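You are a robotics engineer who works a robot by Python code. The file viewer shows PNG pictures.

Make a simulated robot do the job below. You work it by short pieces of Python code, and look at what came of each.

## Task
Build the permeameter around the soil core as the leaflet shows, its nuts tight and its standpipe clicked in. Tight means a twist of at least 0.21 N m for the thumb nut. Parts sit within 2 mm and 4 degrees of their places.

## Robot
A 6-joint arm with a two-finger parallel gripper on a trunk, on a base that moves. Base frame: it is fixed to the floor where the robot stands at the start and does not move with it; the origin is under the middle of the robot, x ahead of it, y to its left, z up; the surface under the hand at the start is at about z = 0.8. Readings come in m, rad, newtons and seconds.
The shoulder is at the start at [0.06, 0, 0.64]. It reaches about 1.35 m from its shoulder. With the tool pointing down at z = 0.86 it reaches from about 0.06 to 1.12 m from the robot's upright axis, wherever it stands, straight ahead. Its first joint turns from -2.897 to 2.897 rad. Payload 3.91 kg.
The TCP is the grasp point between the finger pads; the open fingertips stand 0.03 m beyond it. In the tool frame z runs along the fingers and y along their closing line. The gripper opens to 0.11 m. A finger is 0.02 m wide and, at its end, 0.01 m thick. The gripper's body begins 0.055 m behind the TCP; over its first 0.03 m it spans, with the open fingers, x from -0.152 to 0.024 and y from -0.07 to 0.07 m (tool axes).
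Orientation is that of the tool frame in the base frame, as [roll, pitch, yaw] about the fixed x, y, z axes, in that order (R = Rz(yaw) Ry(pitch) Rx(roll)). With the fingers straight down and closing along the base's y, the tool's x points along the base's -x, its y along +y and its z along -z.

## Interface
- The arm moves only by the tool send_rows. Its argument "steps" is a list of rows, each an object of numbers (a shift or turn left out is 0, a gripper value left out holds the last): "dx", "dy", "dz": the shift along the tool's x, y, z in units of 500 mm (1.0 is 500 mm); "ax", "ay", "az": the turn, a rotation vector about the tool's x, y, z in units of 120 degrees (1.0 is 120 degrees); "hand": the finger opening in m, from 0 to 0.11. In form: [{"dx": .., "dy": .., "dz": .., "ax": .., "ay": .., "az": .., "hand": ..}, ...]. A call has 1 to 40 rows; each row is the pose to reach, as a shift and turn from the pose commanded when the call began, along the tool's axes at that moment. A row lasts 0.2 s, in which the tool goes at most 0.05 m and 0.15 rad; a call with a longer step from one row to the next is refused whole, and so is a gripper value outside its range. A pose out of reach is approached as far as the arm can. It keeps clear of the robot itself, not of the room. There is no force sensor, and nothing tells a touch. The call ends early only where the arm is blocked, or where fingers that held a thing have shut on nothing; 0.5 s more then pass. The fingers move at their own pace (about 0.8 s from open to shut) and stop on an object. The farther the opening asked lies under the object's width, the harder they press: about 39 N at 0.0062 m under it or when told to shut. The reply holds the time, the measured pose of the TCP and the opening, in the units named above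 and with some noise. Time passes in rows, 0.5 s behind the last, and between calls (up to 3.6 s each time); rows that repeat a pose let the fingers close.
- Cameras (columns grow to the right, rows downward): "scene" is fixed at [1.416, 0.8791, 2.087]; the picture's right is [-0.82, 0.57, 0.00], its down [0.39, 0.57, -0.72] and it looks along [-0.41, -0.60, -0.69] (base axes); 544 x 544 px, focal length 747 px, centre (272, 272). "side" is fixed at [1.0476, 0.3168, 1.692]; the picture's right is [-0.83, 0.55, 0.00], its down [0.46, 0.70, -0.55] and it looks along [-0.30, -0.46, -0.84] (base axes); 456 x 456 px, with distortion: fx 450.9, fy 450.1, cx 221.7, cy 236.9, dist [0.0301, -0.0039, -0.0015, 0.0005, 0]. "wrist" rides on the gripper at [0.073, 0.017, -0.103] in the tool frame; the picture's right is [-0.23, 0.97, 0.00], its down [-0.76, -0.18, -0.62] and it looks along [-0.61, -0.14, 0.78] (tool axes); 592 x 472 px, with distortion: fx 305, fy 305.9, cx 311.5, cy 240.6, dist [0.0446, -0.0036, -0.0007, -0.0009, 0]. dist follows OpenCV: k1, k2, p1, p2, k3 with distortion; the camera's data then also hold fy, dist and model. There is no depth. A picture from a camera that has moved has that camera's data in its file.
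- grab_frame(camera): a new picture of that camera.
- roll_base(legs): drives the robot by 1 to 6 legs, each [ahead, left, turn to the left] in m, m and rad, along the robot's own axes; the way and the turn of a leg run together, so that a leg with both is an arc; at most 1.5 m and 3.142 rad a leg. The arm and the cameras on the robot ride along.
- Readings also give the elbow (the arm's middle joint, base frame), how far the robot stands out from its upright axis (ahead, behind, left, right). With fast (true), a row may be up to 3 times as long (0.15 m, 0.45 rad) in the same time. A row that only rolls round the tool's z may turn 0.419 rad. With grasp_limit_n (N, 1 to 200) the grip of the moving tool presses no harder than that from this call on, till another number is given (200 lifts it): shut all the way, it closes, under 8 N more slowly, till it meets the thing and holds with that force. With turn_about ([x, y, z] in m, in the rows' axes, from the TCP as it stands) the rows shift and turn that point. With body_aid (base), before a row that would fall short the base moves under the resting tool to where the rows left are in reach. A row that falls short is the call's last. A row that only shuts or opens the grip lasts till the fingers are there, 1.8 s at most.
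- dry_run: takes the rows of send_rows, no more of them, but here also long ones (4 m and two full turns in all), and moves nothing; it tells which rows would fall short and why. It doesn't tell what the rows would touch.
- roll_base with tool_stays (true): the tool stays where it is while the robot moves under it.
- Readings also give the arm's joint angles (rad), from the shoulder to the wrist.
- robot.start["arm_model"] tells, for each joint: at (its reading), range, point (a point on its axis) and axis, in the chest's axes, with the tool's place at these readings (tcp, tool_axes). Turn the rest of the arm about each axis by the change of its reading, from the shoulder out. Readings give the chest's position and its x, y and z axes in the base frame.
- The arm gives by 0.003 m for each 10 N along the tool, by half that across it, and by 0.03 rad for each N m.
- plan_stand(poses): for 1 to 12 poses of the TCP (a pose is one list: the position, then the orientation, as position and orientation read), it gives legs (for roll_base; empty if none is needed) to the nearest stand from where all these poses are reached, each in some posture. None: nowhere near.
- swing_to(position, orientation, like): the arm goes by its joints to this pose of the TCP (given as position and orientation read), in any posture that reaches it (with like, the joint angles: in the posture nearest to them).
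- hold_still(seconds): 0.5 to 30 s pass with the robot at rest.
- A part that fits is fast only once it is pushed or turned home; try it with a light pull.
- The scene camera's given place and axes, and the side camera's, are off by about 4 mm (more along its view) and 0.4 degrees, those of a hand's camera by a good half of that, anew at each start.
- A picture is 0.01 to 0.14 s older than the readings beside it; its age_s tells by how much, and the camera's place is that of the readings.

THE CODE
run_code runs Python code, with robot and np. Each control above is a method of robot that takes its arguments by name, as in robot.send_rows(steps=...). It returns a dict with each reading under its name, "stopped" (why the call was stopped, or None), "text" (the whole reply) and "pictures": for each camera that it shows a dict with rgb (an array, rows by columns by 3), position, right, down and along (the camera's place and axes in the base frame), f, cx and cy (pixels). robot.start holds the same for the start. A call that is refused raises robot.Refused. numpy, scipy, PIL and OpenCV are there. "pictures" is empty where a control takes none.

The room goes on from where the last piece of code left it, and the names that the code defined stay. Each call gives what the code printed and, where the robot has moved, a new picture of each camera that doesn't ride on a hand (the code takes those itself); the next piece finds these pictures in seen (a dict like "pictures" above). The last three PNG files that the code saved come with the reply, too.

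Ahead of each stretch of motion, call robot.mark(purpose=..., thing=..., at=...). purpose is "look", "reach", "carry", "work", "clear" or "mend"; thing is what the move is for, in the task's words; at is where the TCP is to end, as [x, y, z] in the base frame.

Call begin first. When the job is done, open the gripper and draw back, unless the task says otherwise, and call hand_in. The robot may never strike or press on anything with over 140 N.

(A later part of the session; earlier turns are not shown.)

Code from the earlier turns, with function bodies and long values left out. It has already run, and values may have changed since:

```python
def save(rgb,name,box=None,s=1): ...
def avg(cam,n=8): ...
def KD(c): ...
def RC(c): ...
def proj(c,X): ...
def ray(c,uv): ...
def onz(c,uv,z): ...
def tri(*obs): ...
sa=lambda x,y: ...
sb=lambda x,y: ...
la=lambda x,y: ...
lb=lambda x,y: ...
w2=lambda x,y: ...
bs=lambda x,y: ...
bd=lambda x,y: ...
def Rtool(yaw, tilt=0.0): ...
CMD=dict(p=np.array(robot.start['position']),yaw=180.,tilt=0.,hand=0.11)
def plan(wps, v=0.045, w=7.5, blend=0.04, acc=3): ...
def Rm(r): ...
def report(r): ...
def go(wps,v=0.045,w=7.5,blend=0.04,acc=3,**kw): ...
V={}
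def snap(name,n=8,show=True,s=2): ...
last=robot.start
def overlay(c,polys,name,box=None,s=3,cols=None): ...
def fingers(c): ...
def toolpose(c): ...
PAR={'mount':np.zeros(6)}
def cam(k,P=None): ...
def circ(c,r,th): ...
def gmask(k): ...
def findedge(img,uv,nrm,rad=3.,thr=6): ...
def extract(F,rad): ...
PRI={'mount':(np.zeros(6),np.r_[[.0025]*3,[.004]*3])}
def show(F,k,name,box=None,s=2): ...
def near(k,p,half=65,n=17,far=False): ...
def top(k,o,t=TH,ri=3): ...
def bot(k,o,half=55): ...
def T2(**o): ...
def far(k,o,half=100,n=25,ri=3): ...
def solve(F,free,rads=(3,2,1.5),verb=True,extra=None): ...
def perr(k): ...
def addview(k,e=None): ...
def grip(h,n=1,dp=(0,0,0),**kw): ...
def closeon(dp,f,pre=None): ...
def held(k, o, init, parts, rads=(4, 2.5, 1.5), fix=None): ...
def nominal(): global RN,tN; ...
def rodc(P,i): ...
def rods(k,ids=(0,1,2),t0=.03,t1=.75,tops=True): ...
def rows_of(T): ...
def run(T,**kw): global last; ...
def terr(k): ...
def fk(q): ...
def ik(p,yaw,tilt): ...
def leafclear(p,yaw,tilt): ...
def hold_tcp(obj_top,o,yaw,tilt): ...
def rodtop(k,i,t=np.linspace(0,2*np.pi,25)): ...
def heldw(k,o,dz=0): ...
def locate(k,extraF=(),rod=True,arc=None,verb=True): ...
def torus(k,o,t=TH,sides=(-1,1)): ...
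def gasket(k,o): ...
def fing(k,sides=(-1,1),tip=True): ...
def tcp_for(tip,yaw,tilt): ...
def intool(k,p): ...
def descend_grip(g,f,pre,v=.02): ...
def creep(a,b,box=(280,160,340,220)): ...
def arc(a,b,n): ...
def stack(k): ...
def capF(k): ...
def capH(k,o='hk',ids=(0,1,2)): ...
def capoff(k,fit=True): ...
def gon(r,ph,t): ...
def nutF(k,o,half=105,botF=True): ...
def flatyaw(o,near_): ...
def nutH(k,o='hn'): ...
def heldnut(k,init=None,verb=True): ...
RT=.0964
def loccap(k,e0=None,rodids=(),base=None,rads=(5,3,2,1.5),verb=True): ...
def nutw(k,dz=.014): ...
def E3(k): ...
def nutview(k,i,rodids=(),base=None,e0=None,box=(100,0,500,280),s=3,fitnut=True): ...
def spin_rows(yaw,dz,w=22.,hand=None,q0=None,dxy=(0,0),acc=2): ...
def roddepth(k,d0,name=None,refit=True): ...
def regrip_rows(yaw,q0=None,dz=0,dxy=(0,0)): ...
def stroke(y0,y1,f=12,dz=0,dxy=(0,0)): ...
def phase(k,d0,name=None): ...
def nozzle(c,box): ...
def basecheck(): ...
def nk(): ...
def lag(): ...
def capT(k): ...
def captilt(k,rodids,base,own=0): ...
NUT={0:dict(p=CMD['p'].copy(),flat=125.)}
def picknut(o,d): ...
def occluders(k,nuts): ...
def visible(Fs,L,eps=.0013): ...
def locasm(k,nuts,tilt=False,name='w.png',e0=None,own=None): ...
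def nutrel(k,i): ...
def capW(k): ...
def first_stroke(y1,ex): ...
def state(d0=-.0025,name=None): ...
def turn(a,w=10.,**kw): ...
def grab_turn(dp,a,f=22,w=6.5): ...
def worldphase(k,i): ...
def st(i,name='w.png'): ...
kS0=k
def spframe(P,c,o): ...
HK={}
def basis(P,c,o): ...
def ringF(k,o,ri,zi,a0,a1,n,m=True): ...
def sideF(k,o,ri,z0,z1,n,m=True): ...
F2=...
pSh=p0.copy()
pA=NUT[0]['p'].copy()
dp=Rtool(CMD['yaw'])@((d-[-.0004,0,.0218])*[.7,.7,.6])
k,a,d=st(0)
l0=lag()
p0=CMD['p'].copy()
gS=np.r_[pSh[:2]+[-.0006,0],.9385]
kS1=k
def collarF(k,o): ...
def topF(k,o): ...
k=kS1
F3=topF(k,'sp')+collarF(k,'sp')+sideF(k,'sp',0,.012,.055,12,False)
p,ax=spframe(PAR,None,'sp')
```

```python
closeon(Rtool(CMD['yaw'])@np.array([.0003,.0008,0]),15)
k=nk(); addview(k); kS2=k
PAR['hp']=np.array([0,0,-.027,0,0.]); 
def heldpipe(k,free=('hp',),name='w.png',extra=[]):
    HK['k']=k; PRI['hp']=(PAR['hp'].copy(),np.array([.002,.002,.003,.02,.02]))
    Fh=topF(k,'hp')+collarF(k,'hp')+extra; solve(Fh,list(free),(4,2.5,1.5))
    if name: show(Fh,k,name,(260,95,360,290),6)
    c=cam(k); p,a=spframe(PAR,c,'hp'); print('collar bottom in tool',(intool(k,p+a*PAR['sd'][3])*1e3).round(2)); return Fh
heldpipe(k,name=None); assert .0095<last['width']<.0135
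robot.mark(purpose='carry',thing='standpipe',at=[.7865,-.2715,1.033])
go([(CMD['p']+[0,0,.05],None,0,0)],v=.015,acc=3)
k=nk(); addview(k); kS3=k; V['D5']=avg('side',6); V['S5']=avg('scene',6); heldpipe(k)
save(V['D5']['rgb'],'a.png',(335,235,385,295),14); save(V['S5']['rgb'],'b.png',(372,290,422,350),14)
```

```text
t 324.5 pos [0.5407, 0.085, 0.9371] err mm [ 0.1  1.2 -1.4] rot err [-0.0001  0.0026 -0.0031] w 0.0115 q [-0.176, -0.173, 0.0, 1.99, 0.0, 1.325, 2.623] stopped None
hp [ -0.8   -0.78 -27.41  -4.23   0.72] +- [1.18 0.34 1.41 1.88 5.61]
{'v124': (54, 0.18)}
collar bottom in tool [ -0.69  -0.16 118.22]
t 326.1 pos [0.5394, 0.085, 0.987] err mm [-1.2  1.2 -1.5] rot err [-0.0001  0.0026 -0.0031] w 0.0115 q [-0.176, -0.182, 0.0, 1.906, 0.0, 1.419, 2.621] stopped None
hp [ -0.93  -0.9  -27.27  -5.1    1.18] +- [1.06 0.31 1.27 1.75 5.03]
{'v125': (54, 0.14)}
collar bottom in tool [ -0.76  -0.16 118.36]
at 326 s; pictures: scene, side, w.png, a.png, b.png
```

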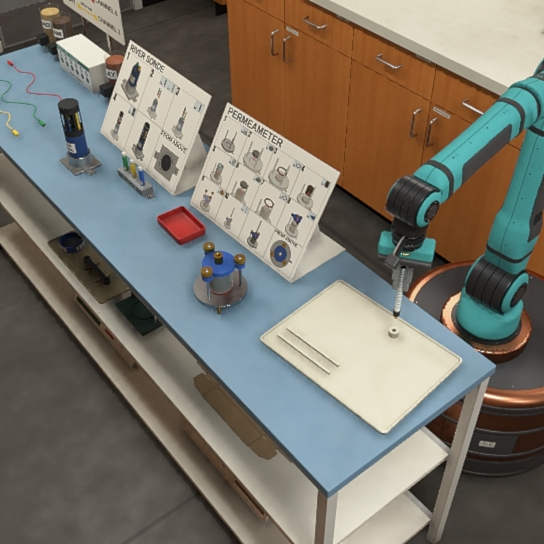

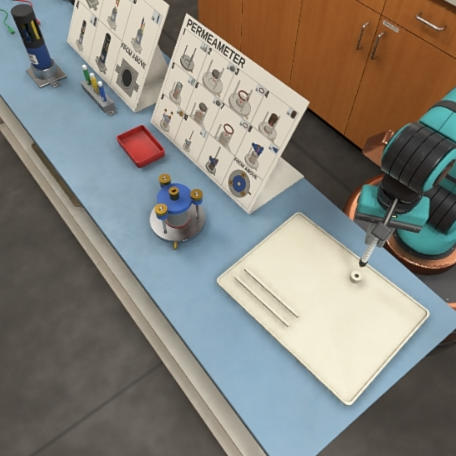

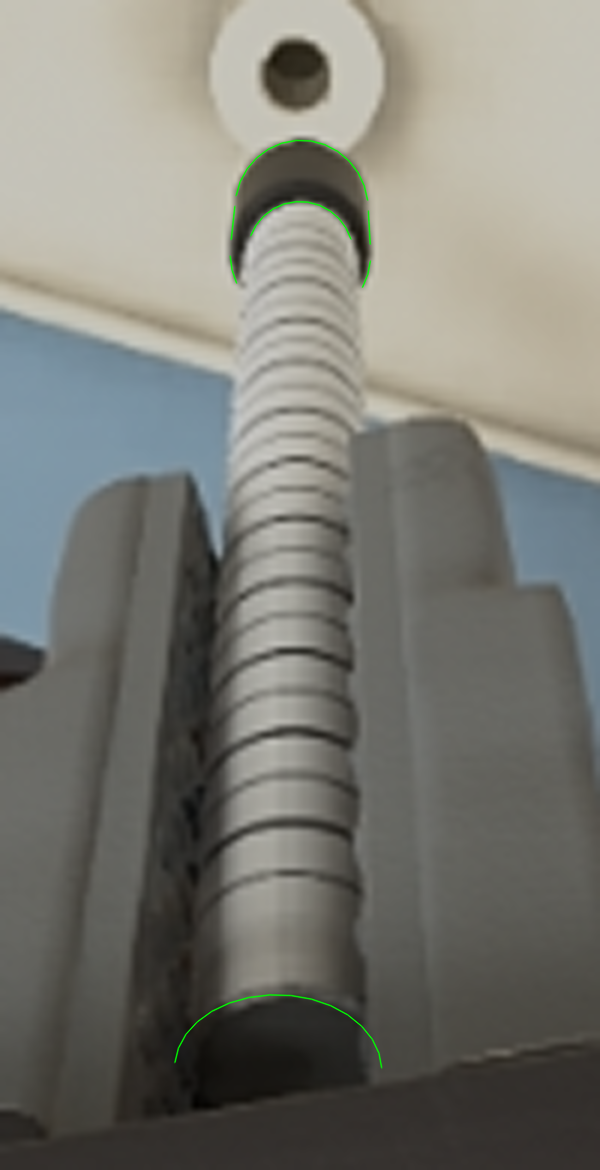

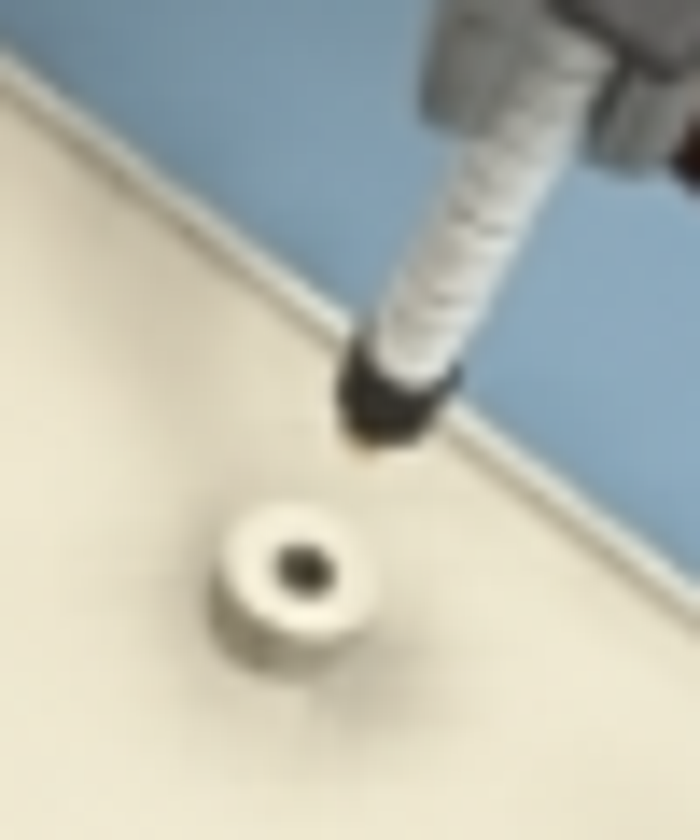

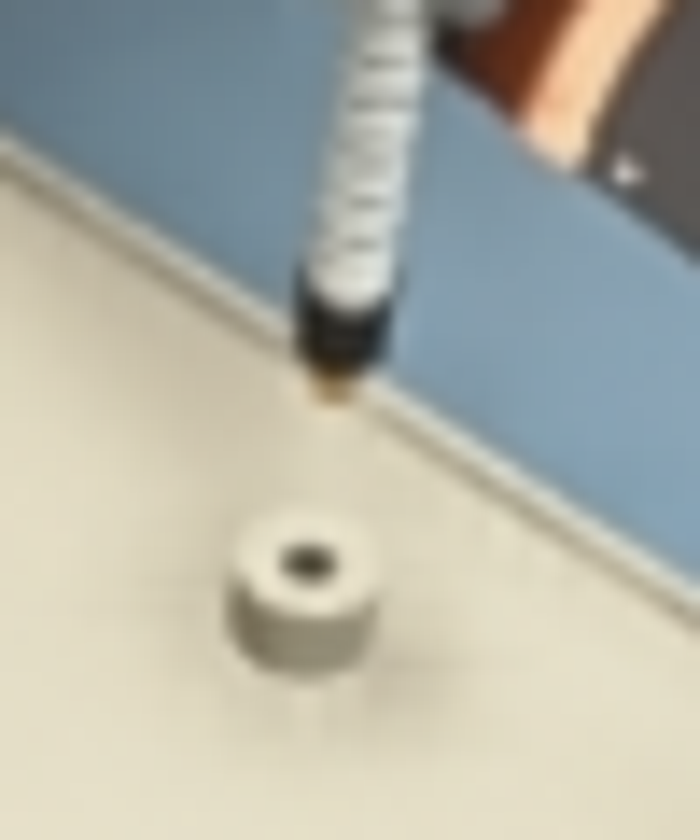

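```python
for a_,n_ in(('D5','side'),('S5','scene')): V[a_].setdefault('name',n_)
PAR['ho']=np.array([.5384,.0858,.819,.012,.0047]); PRI['ho']=(PAR['ho'].copy(),np.array([.003,.003,.003,.001,.001]))
def hoF(k,t=None,bore=True):
    t=np.linspace(0,2*np.pi,31) if t is None else t
    return [(k,lambda P,c,t:circ(P['ho'],P['ho'][3],t),t,False)]+([(k,lambda P,c,t:circ(P['ho'],P['ho'][4],t),np.linspace(0,2*np.pi,19),False)] if bore else [])
solve(hoF(kS3,near(kS3,PAR['ho'],140,25)),['ho'],(4,2.5,1.5))
Fa=hoF(kS3,near(kS3,PAR['ho'],140,25))+hoF(kS0,near(kS0,PAR['ho'],110,17),False)+hoF(kS1,near(kS1,PAR['ho'],110,17),False)+hoF(kS2,near(kS2,PAR['ho'],110,17),False)
solve(Fa,['ho']+['e_'+x for x in(kS0,kS1,kS2,kS3)],(2.5,1.5)); print('holder top in tool at grip',intool(kS2,PAR['ho'][:3]))
show(Fa,kS3,'w.png',(280,80,340,150),10)
for kk,uvb,uvt,uvc in(('S5',(310/14+372,563/14+290),(331/14+372,405/14+290),(338/14+372,377/14+290)),('D5',(305/14+335,570/14+235),(366/14+335,462/14+235),(372/14+335,446/14+235))):
    c=cam(kk); print(kk,'bore px',np.array(uvb)-.5,'model',proj(c,PAR['ho'][None,:3]))
    p,a,u,v,D=basis(PAR,c,'hp'); print(' collar edge px',np.array(uvc)-.5,'model',proj(c,(p+a*PAR['sd'][3]+u*.008)[None]),'tip px',np.array(uvt)-.5,[proj(c,(p+a*(PAR['sd'][3]+L)+u*.004)[None]).round(2) for L in(.008,.010,.012,.014)])
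```

```text
ho [538.76  84.94 819.02  12.02   4.71] +- [0.71 0.34 2.87 0.16 0.12]
{'v125': (44, 0.13)}
ho [538.27  85.49 818.79  12.     4.72] +- [0.82 0.52 2.74 0.15 0.12]
e_v115 [ 0.22  0.09 -0.03  0.18 -0.45  0.  ] +- [0.43 0.43 0.59 1.8  1.81 2.  ]
e_v123 [-0.01 -0.21  0.04 -0.25  0.02 -0.  ] +- [0.41 0.41 0.58 1.91 1.92 2.  ]
e_v124 [ 0.02 -0.24  0.01 -0.18 -0.01  0.  ] +- [0.45 0.43 0.76 1.94 1.94 2.  ]
e_v125 [-0.38  0.48 -0.    0.51  0.4   0.  ] +- [0.47 0.46 0.77 1.88 1.88 2.  ]
{'v125': (44, 0.14), 'v115': (16, 0.11), 'v123': (16, 0.19), 'v124': (17, 0.08)}
holder top in tool at grip [ 0.0005 -0.0005  0.1182]
S5 bore px [393.6429 329.7143] model [[394.7799 329.2046]]
 collar edge px [395.6429 316.4286] model [[396.5485 316.0966]] tip px [395.1429 318.4286] [array([[396.36, 317.28]]), array([[396.26, 317.89]]), array([[396.16, 318.5 ]]), array([[396.06, 319.11]])]
D5 bore px [356.2857 275.2143] model [[357.3316 274.4359]]
 collar edge px [361.0714 266.3571] model [[361.6343 265.2174]] tip px [360.6429 267.5   ] [array([[361.38, 265.69]]), array([[361.13, 266.15]]), array([[360.88, 266.61]]), array([[360.63, 267.07]])]
at 326 s; pictures: w.png
```

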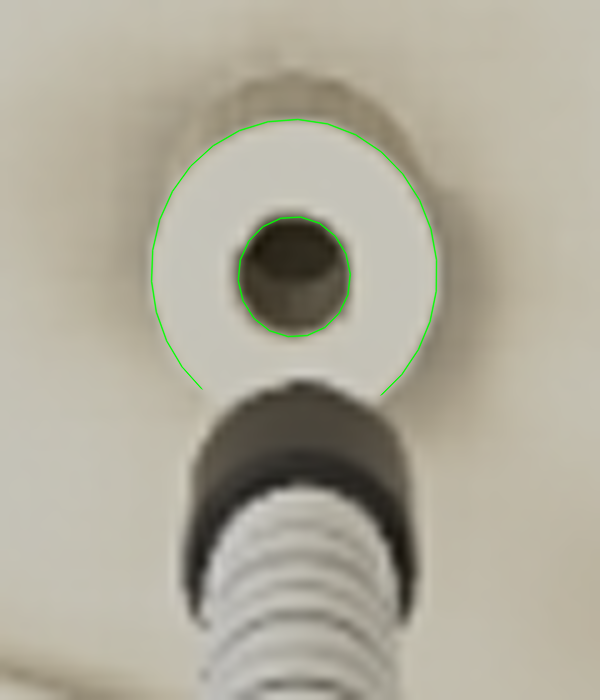

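```python
PAR['sd'][5]=PAR['sd'][3]+.012
PAR['hh']=np.array([.016]); PRI['hh']=(PAR['hh'].copy(),.005)
solve([(kk,lambda P,c,t:circ(P['ho'][:3]-[0,0,P['hh'][0]],P['ho'][3],t),near(kk,PAR['ho'],55,13),False) for kk in(kS0,kS1,kS2,kS3)],['hh'],(2,1.5))
Pt=PAR['cap2'][:3]+[0,-.0002,PAR['capd'][3]-.0001]; print(Pt)
hv=Pt+[0,0,.009]-Rtool(40)@np.array([-.0008,-.0001,.1303])-[.0015,-.0003,-.0005]; print(hv)
go([([.585,.02,1.065],40,0,0),(np.r_[hv[:2],1.09],40,0,0),(hv,40,0,0)],v=.035,blend=.035,acc=4)
k=nk(); kP0=k; locasm(k,[0,1,2],False,None); heldpipe(k,name=None); V['D6']=avg('side',8); V['S6']=avg('scene',8)
save(V[k]['rgb'],'w.png',(230,40,390,200),6); save(V['D6']['rgb'],'a.png',(150,160,200,220),14); save(V['S6']['rgb'],'b.png',(193,220,243,280),14)
c=cam(k); p,a=spframe(PAR,c,'hp'); print('tip-port',((p+a*PAR['sd'][5]-Pt)*1e3).round(2),'axis',a)
```

```text
hh [15.77] +- [0.29]
{'v115': (12, 0.14), 'v123': (13, 0.09), 'v124': (12, 0.09), 'v125': (13, 0.11)}
[ 0.7875 -0.2712  0.9149]
[ 0.7867 -0.2705  1.0547]
t 330.6 pos [0.7874, -0.2692, 1.0543] err mm [ 0.7  1.3 -0.4] rot err [ 0.0007 -0.0033 -0.0021] w 0.0115 q [0.356, 0.309, 0.0, 1.213, 0.0, 1.613, 2.089] stopped None
e_v126 [ 3.24 -0.19 -0.45  0.65  0.72  7.67] +- [0.26 0.25 0.25 1.17 1.23 1.57]
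ct [ 0.09 -0.13  0.01  0.68  0.28 -3.25] +- [0.12 0.11 0.26 3.3  3.16 2.72]
{'v126': (229, 0.16)}
v126 tip err mm [ 1.71 -0.07 -0.89] rot [-0.0005 -0.0019  0.005 ]
hp [ -1.44  -1.05 -26.73  -6.15   4.43] +- [1.26 0.43 1.49 2.5  6.14]
{'v126': (51, 0.22)}
collar bottom in tool [ -0.8   -0.16 118.9 ]
tip-port [0.46 0.2  8.01] axis [ 0.0093 -0.0023 -1.    ]
at 331 s; pictures: scene, side, w.png, a.png, b.png
```

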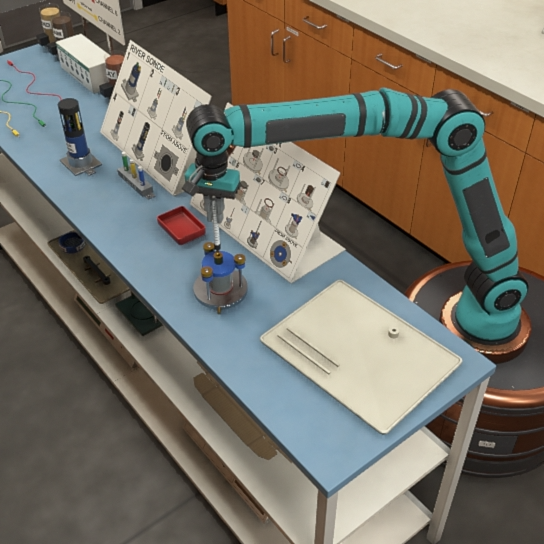

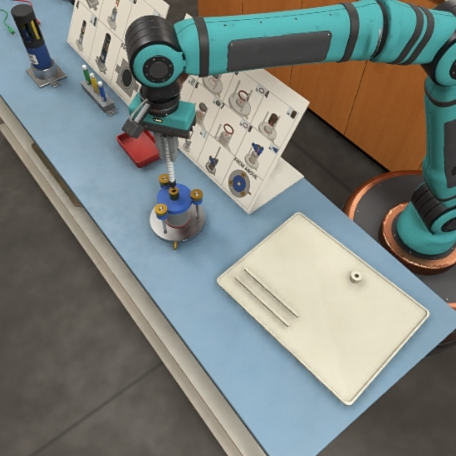

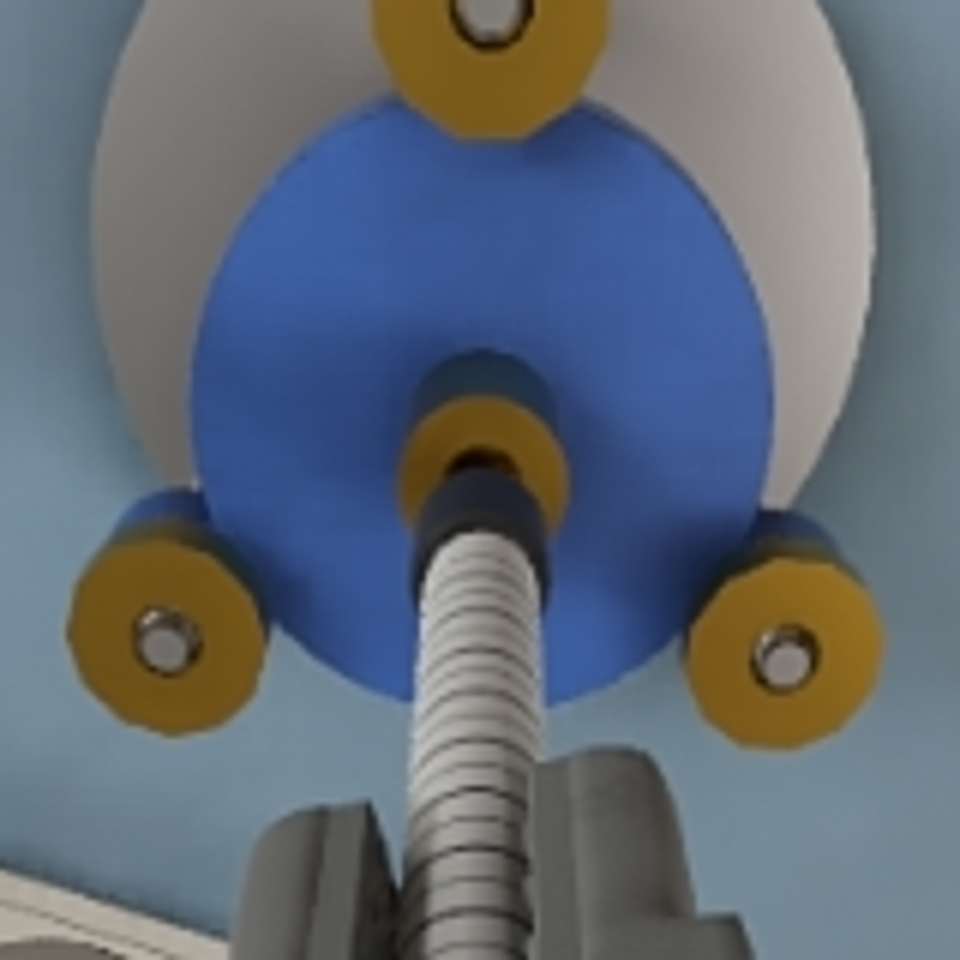

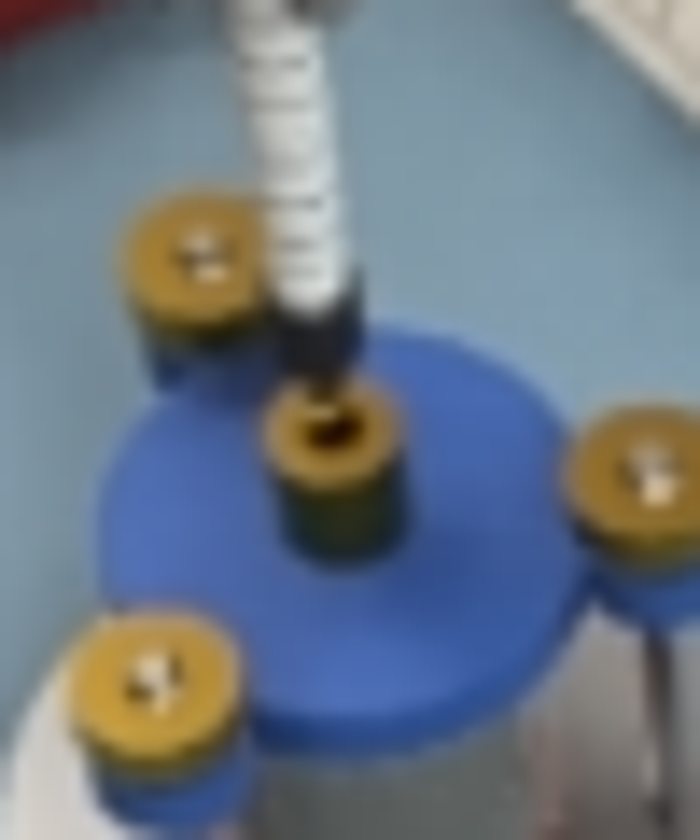

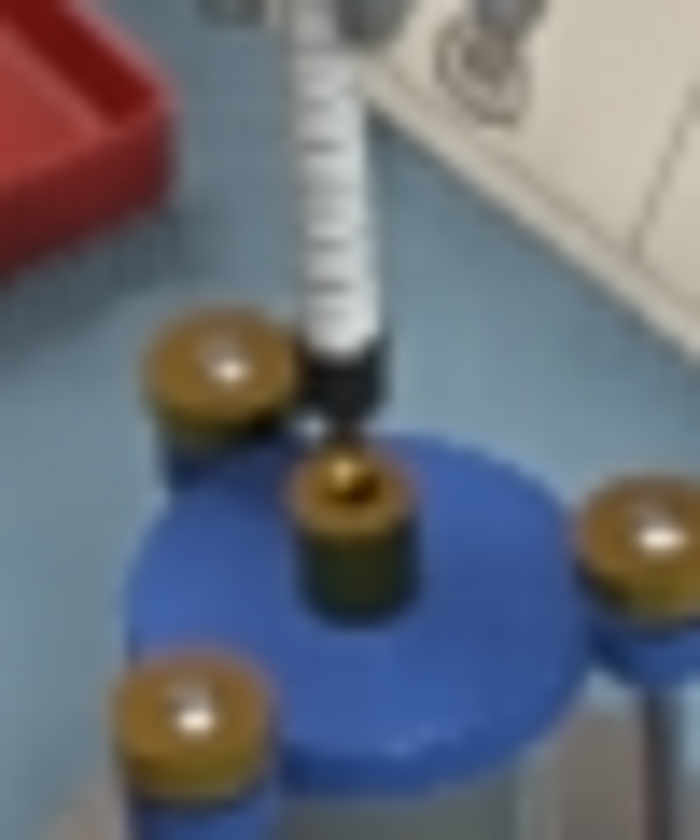

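```python
PAR['hp']=np.array([-.0008,-.0002,-.0273,-.0003,.0005])
def fixedcheck(kk,k,name=None):
    n_='side' if kk[0]=='D' else 'scene'; V[kk]['name']=n_+'L'
    if n_+'L' not in PAR: PAR[n_+'L']=PAR[n_].copy()
    PRI[n_+'L']=(PAR[n_].copy(),np.r_[[1e-5]*3,[.003]*3])
    c=cam(kk); Fc=[(kk,lambda P,c,t:circ(Pt,.011,t),near(kk,Pt,100,13),False),(kk,lambda P,c,t:circ(Pt-[0,0,.0224],.011,t),near(kk,Pt,75,9),False),(kk,lambda P,c,t:circ(P['base'],P['base'][3],t),near(kk,Pt,110,21),False)]
    for i in range(3): Fc.append((kk,lambda P,c,t,i=i:circ(rodc(P,i)+[0,0,RT-.0024],.0137,t),np.linspace(0,2*np.pi,17),False))
    solve(Fc,[n_+'L'],(2.5,1.5),False); c=cam(kk); HK['k']=k
    Fp=[ringF(kk,'hp',0,2,-35,35,5,False)]+sideF(kk,'hp',0,.09,.125,8,False); O=extract(Fp,1.5)
    print(kk,[np.round(np.mean(((e-proj(c,fn(PAR,c,t)))*nn).sum(1)[:,None]*nn,0),2).tolist() for _,fn,t,e,nn in O],'mm/px',round(np.linalg.norm(c['position']-Pt)/c['f']*1e3,2))
    if name: b=np.r_[proj(c,Pt[None])[0]-[25,38],proj(c,Pt[None])[0]+[25,22]].round().astype(int); show(Fc+Fp+[ringF(kk,'hp',1,3,-80,80,9,False),ringF(kk,'hp',4,5,-80,80,9,False)],kk,name,tuple(b),14)
fixedcheck('S6',kP0,'b.png'); fixedcheck('D6',kP0,'a.png')
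c=cam(kP0); p,a=spframe(PAR,c,'hp'); print('tip-port',((p+a*PAR['sd'][5]-Pt)*1e3).round(2),'axis',a)
show(collarF(kP0,'hp')+[(kP0,lambda P,c,t:circ(Pt,.011,t),np.linspace(0,6.3,30),False),(kP0,lambda P,c,t:circ(Pt,.005,t),np.linspace(0,6.3,30),False)],kP0,'w.png',(285,90,335,150),14)
```

```text
S6 [[-0.02, -0.26], [-0.01, 0.0], [0.98, -0.07]] mm/px 2.35
D6 [[-0.06, -0.35], [0.07, -0.01], [0.76, -0.11]] mm/px 2.24
tip-port [0.43 0.27 8.57] axis [ 0.0025 -0.0004 -1.    ]
at 331 s; pictures: b.png, a.png, w.png
```

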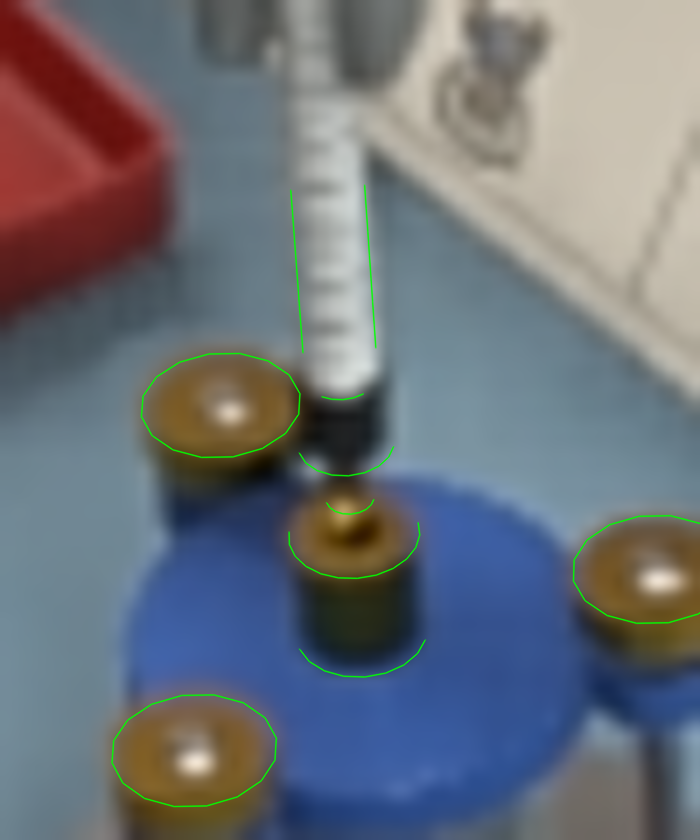

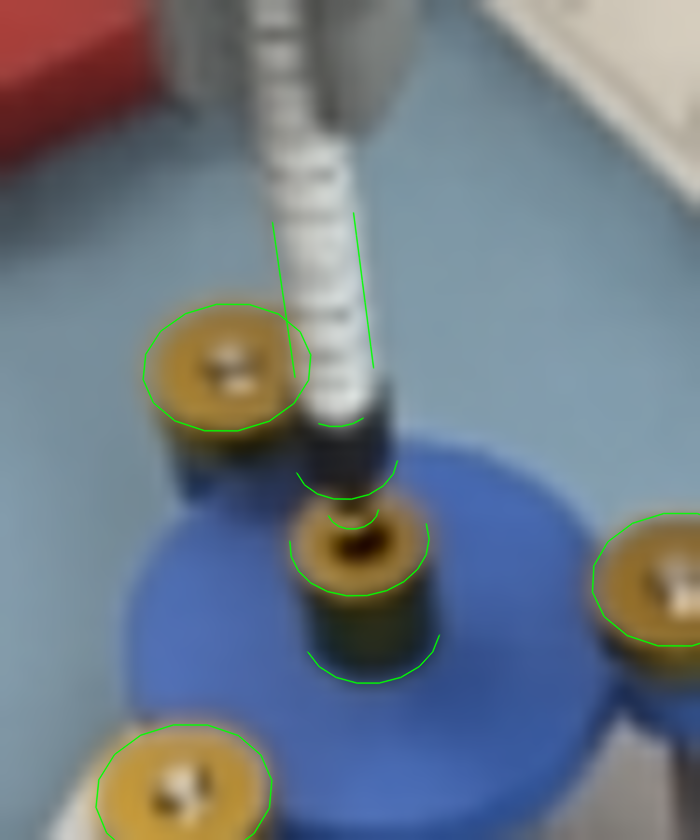

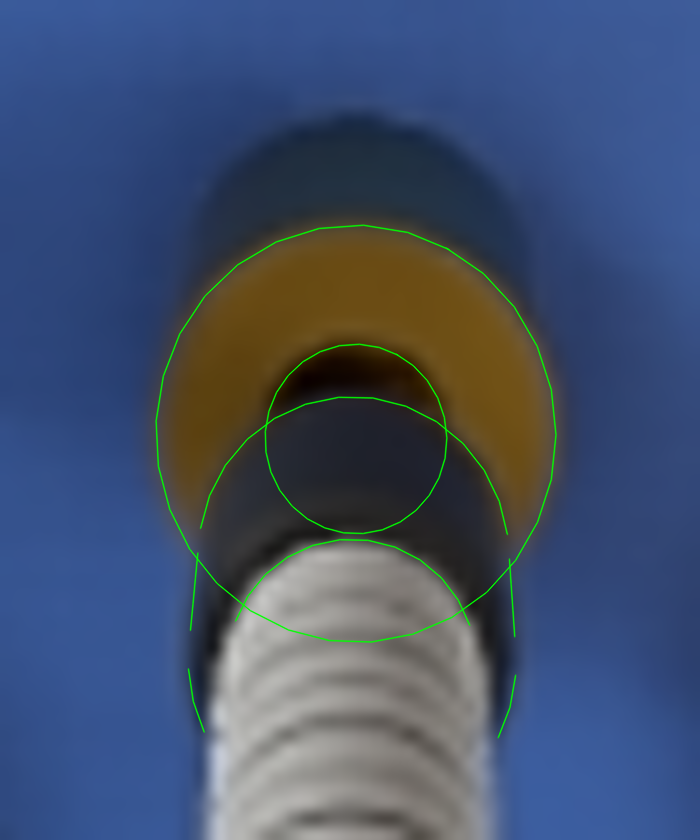

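```python
hp0=PAR['hp'].copy()
def pipestate(name='w.png',fixed=False):
    k=nk(); c=V[k]
    e0=np.r_[(c['cmd']['p']+[.0015,0,-.0005]+c['tcp']+[.001,-.001,0])/2-toolpose(c)[0],0,0,.009]
    locasm(k,[0,1,2],False,None,e0); HK['k']=k; PRI['hp']=(PAR['hp'].copy(),np.array([.0005,.0001,.002,.001,.005]))
    Fh=[ringF(k,'hp',0,None,-50,50,10,False),ringF(k,'hp',0,2,-70,70,12,False)]; solve(Fh,['hp'],(4,2.5,1.5))
    c=cam(k); p,a=spframe(PAR,c,'hp'); d=p+a*PAR['sd'][5]-Pt; print('>> cmd',CMD['p'].round(4),'tip-port',(d*1e3).round(2),'collar gap',round((p+a*PAR['sd'][3]-Pt)[2]*1e3,2),'axis',a.round(4),'w',last['width'])
    if name: show(collarF(k,'hp')+[(k,lambda P,c,t:circ(Pt,.011,t),np.linspace(0,6.3,30),False)],k,name,(285,95,335,155),14)
    if fixed:
        V['D'+k]=avg('side',8); V['S'+k]=avg('scene',8); fixedcheck('S'+k,k,'b.png'); fixedcheck('D'+k,k,None)
    return k,d
go([(CMD['p']+[-.0006,-.0004,-.0075],None,0,0)],v=.003,acc=1)
k,d=pipestate(fixed=True)
```

```text
t 331.5 pos [0.7845, -0.2701, 1.0477] err mm [-1.6  0.8  0.5] rot err [ 0.0007 -0.0033 -0.0021] w 0.0115 q [0.356, 0.307, 0.0, 1.23, 0.002, 1.599, 2.089] stopped None
e_v127 [ 3.41 -0.29  0.19  0.77 -0.15 11.57] +- [0.22 0.21 0.23 1.07 1.14 1.33]
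ct [ 0.1  -0.13  0.04  0.2   0.9  -1.77] +- [0.11 0.1  0.26 3.19 3.07 2.51]
{'v127': (224, 0.12)}
v127 tip err mm [ 1.62  0.28 -0.2 ] rot [-0.0008 -0.0022  0.0089]
hp [ -0.92  -0.18 -27.56  -0.26   1.54] +- [0.42 0.09 0.48 0.83 2.29]
{'v127': (21, 0.12)}
>> cmd [ 0.7861 -0.2709  1.0472] tip-port [-0.18  0.21  2.02] collar gap 14.02 axis [ 0.0035  0.     -1.    ] w 0.0115
Sv127 [[-0.03, -0.3], [-0.12, 0.01], [0.52, -0.04]] mm/px 2.35
Dv127 [[-0.05, -0.24], [-0.03, 0.0], [0.75, -0.11]] mm/px 2.24
at 332 s; pictures: scene, side, w.png, b.png
```

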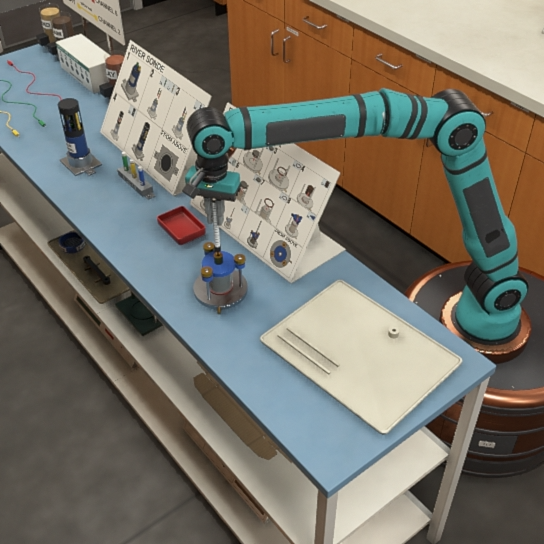

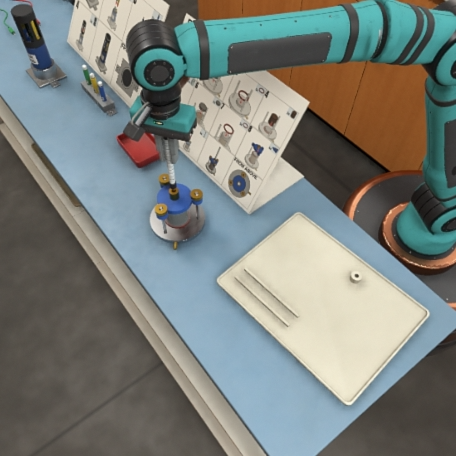

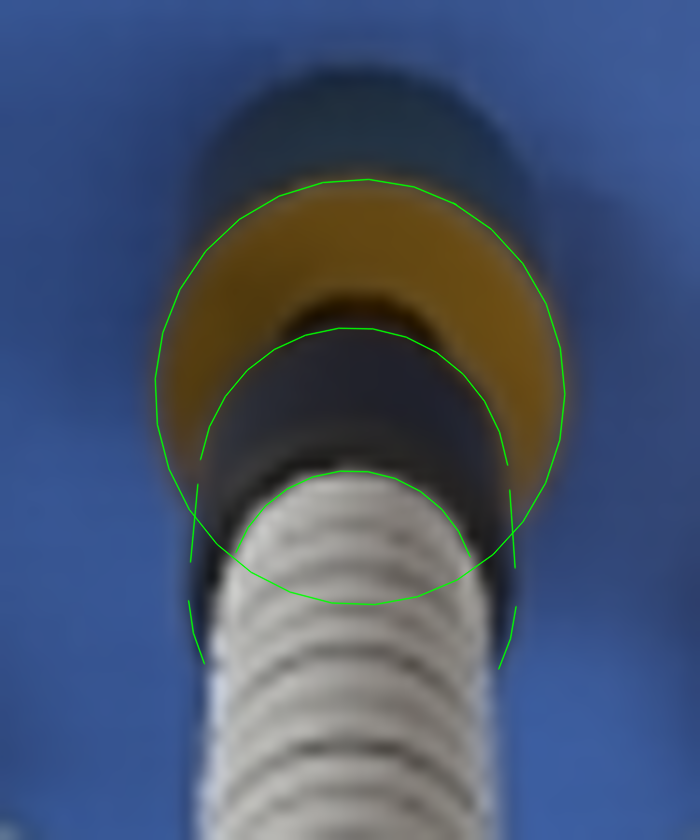

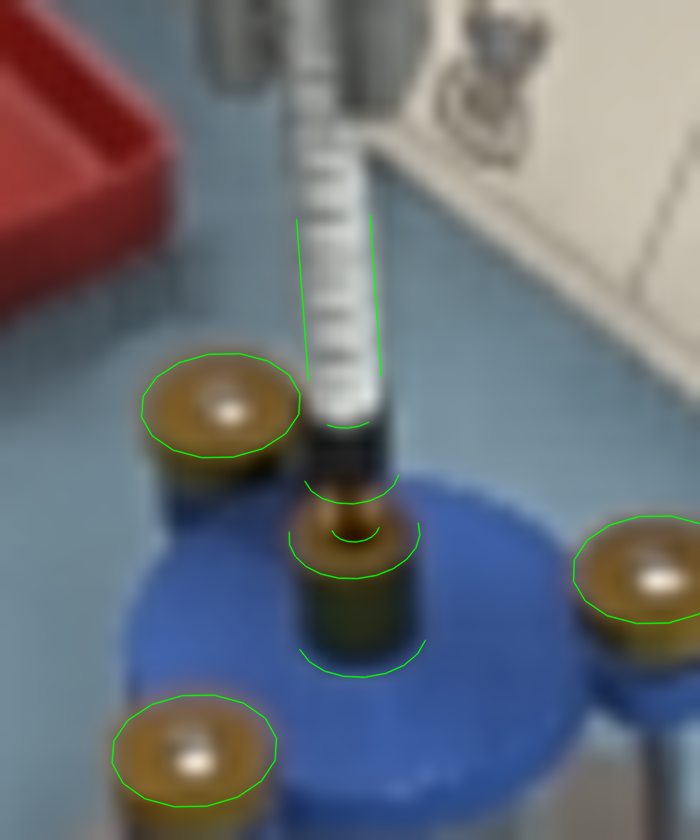

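```python
go([(CMD['p']+[.0001,-.0003,-.009],None,0,0)],v=.0025,acc=1)
k,d=pipestate()
```

```text
t 332.6 pos [0.7865, -0.2693, 1.037] err mm [ 0.3  1.9 -1.2] rot err [-0.0025  0.0005 -0.0001] w 0.0115 q [0.354, 0.305, 0.0, 1.248, -0.002, 1.583, 2.091] stopped None
e_v128 [ 3.56 -0.72 -0.2  -0.29  0.32 13.05] +- [0.21 0.2  0.23 1.06 1.11 1.34]
ct [ 0.12 -0.19  0.01 -0.67  0.69 -2.39] +- [0.11 0.1  0.26 3.29 3.11 2.49]
{'v128': (213, 0.14)}
v128 tip err mm [ 1.83  0.59 -0.31] rot [-0.0024  0.0005  0.0096]
hp [ -1.04  -0.15 -27.49  -0.22   2.26] +- [0.41 0.09 0.47 0.83 2.27]
{'v128': (20, 0.11)}
>> cmd [ 0.7862 -0.2712  1.0382] tip-port [-0.14  0.02 -7.15] collar gap 4.85 axis [ 0.0014 -0.0011 -1.    ] w 0.0115
at 333 s; pictures: scene, side, w.png
```

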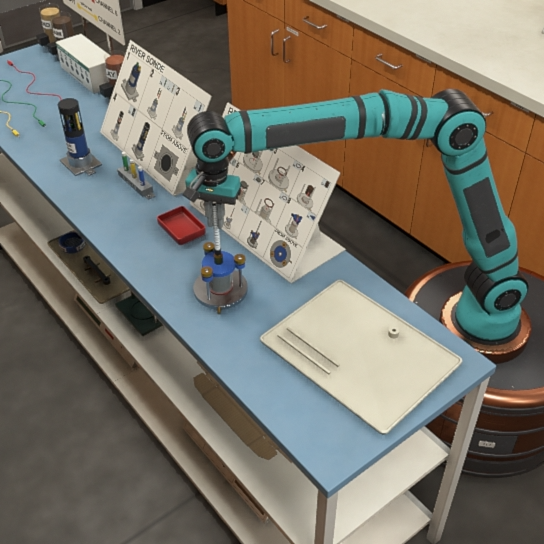

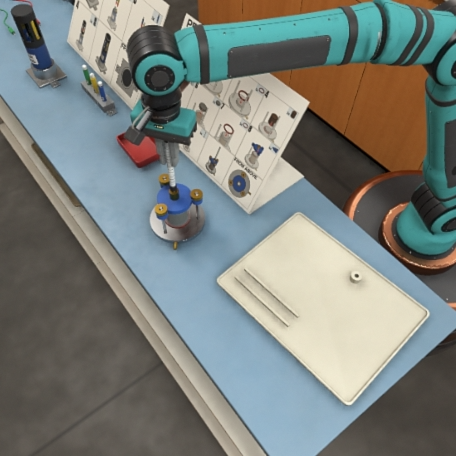

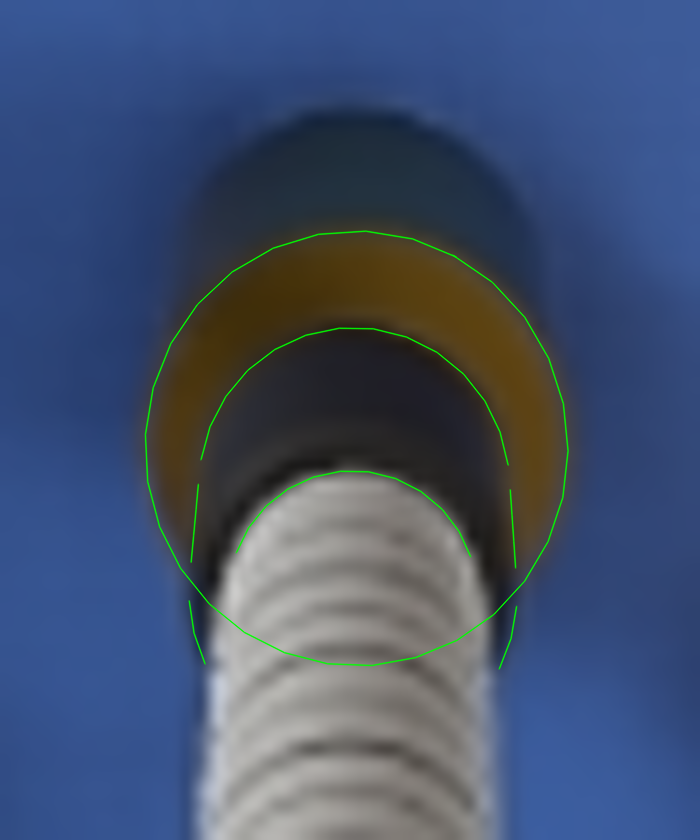

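```python
robot.mark(purpose='work',thing='standpipe',at=(CMD['p']-[0,0,.005]).tolist())
pIn=CMD['p'].copy()
go([(CMD['p']+[0,0,-.0095],None,0,0)],v=.002,acc=1,grasp_limit_n=36)
k,d=pipestate(fixed=True)
```

```text
t 333.7 pos [0.7865, -0.271, 1.0334] err mm [0.3 0.2 4.7] rot err [ 0.0005  0.0004 -0.0001] w 0.011 q [0.356, 0.307, 0.0, 1.257, 0.0, 1.576, 2.089] stopped None
e_v129 [ 3.02 -0.76 -0.88 -0.19  1.55 10.38] +- [0.19 0.18 0.22 1.03 1.06 1.27]
ct [ 0.08 -0.12  0.   -0.25 -0.07 -2.23] +- [0.11 0.1  0.26 3.29 3.09 2.46]
{'v129': (208, 0.12)}
v129 tip err mm [1.51 0.23 4.26] rot [-0.0009  0.0003  0.0087]
hp [ -1.19  -0.12 -27.39  -0.14   3.03] +- [0.38 0.08 0.45 0.82 2.1 ]
{'v129': (22, 0.14)}
>> cmd [ 0.7862 -0.2712  1.0287] tip-port [ -0.45  -0.21 -12.19] collar gap -0.19 axis [ 0.0021  0.001  -1.    ] w 0.011
Sv129 [[-0.02, -0.38], [-0.03, 0.0], [0.58, -0.04]] mm/px 2.35
Dv129 [[-0.1, -0.36], [-0.03, 0.0], [0.49, -0.07]] mm/px 2.24
at 334 s; pictures: scene, side, w.png, b.png
```

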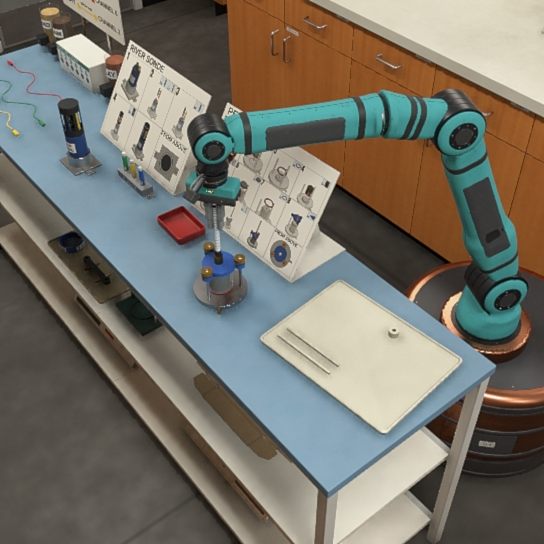

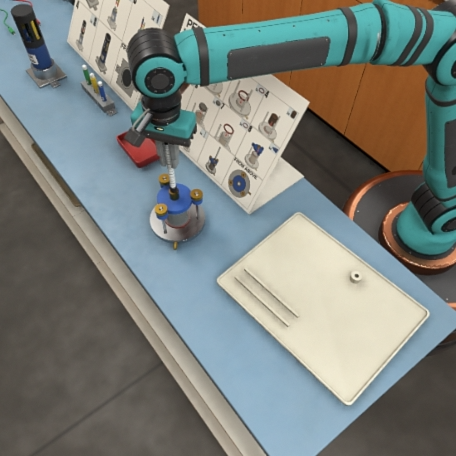

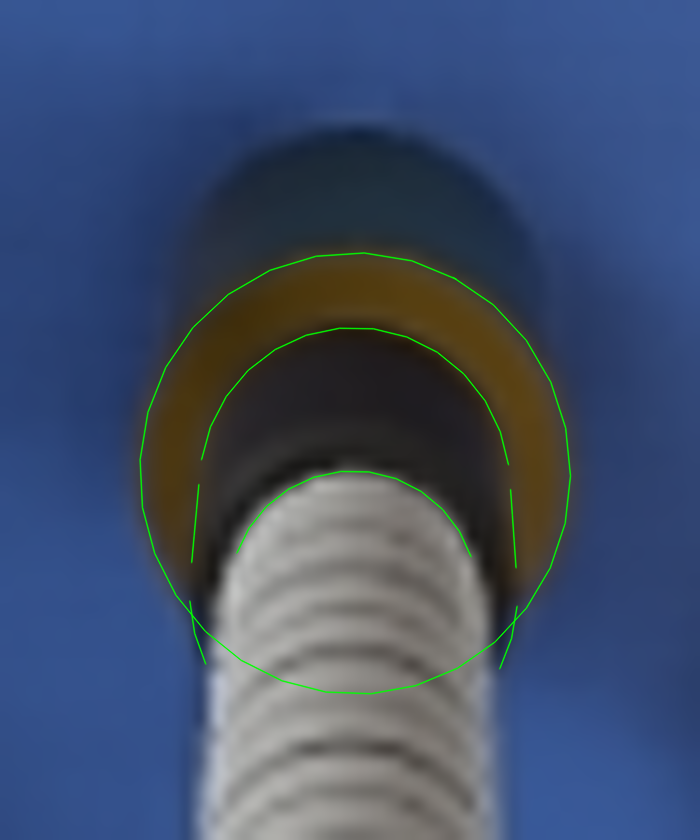

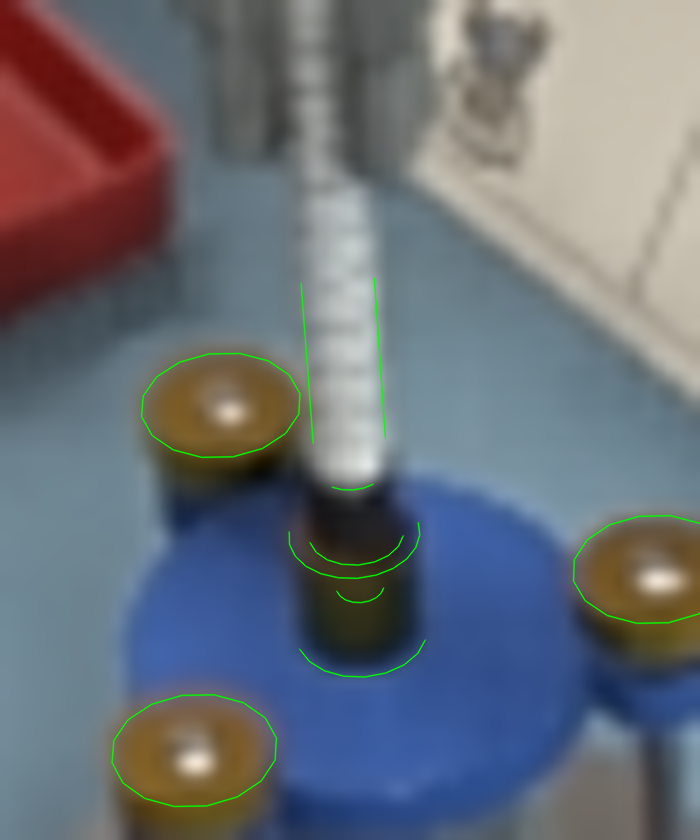

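```python
go([(CMD['p']+[0,0,-.004],None,0,0)],v=.002,acc=1)
k,d=pipestate()
```

```text
t 334.6 pos [0.7865, -0.2709, 1.0334] err mm [0.3 0.3 8.7] rot err [-0.0012 -0.001  -0.0001] w 0.011 q [0.356, 0.307, 0.0, 1.255, -0.002, 1.574, 2.089] stopped None
e_v130 [ 2.98 -0.78 -0.98  0.16  1.22 10.36] +- [0.19 0.19 0.22 1.03 1.07 1.29]
ct [ 0.09 -0.1  -0.   -0.11 -0.1  -2.16] +- [0.11 0.1  0.26 3.28 3.1  2.45]
{'v130': (209, 0.13)}
v130 tip err mm [1.43 0.32 8.18] rot [-0.002  -0.0005  0.0087]
hp [ -1.27  -0.11 -27.29  -0.03   3.4 ] +- [0.39 0.09 0.45 0.82 2.17]
{'v130': (21, 0.15)}
>> cmd [ 0.7862 -0.2712  1.0247] tip-port [ -0.47  -0.24 -12.37] collar gap -0.37 axis [ 0.0031  0.0002 -1.    ] w 0.011
at 335 s; pictures: scene, side, w.png
```

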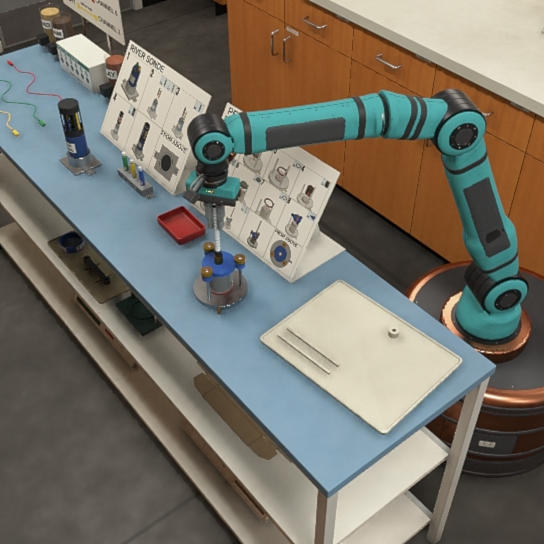

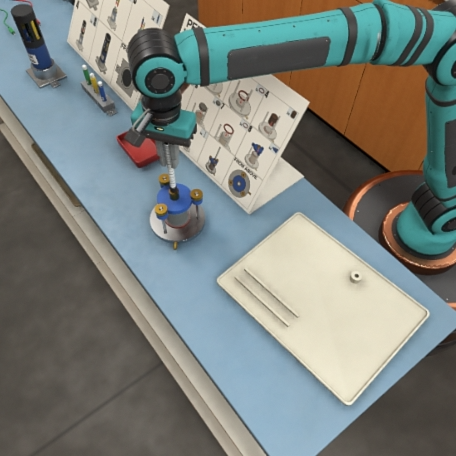

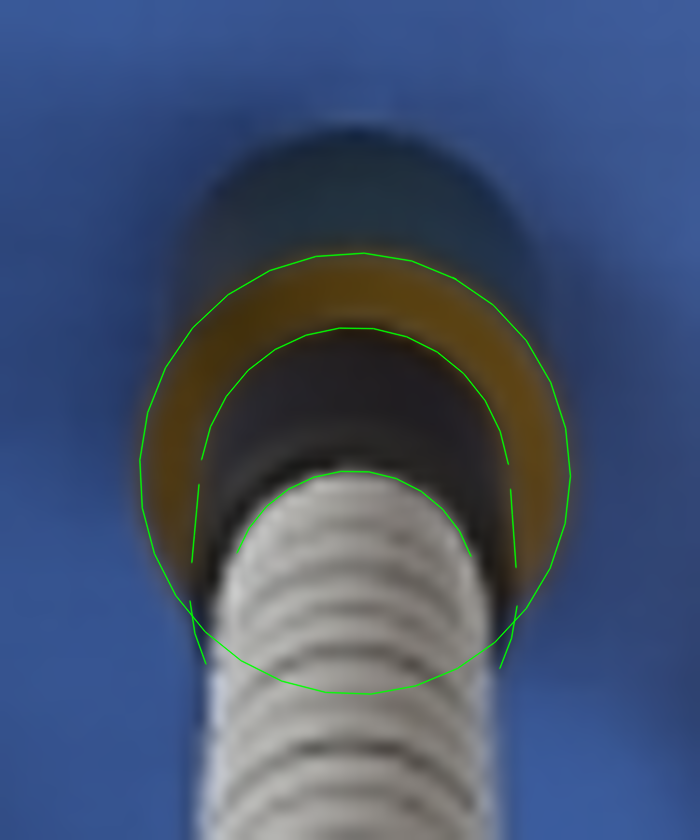

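```python
go([(np.r_[CMD['p'][:2],1.036],None,0,0)],v=.003,acc=2)
k,d=pipestate()
```

```text
t 335.7 pos [0.7869, -0.271, 1.0335] err mm [ 0.7  0.2 -2.5] rot err [ 0.0006  0.0018 -0.0011] w 0.011 q [0.356, 0.307, 0.0, 1.253, -0.002, 1.578, 2.089] stopped None
e_v131 [ 3.17  0.61 -0.73  0.05  1.06 10.54] +- [0.19 0.19 0.21 1.03 1.07 1.27]
ct [ 0.09 -0.12  0.05  0.13  0.29 -2.55] +- [0.11 0.1  0.26 3.29 3.06 2.41]
{'v131': (208, 0.14)}
v131 tip err mm [ 1.83  0.2  -2.89] rot [-0.0006  0.0031  0.009 ]
hp [ -1.3   -0.11 -27.28   0.08   3.59] +- [0.39 0.09 0.46 0.82 2.15]
{'v131': (20, 0.12)}
>> cmd [ 0.7862 -0.2712  1.036 ] tip-port [ -0.44  -0.21 -12.12] collar gap -0.12 axis [-0.0005  0.0017 -1.    ] w 0.011
at 336 s; pictures: scene, side, w.png
```

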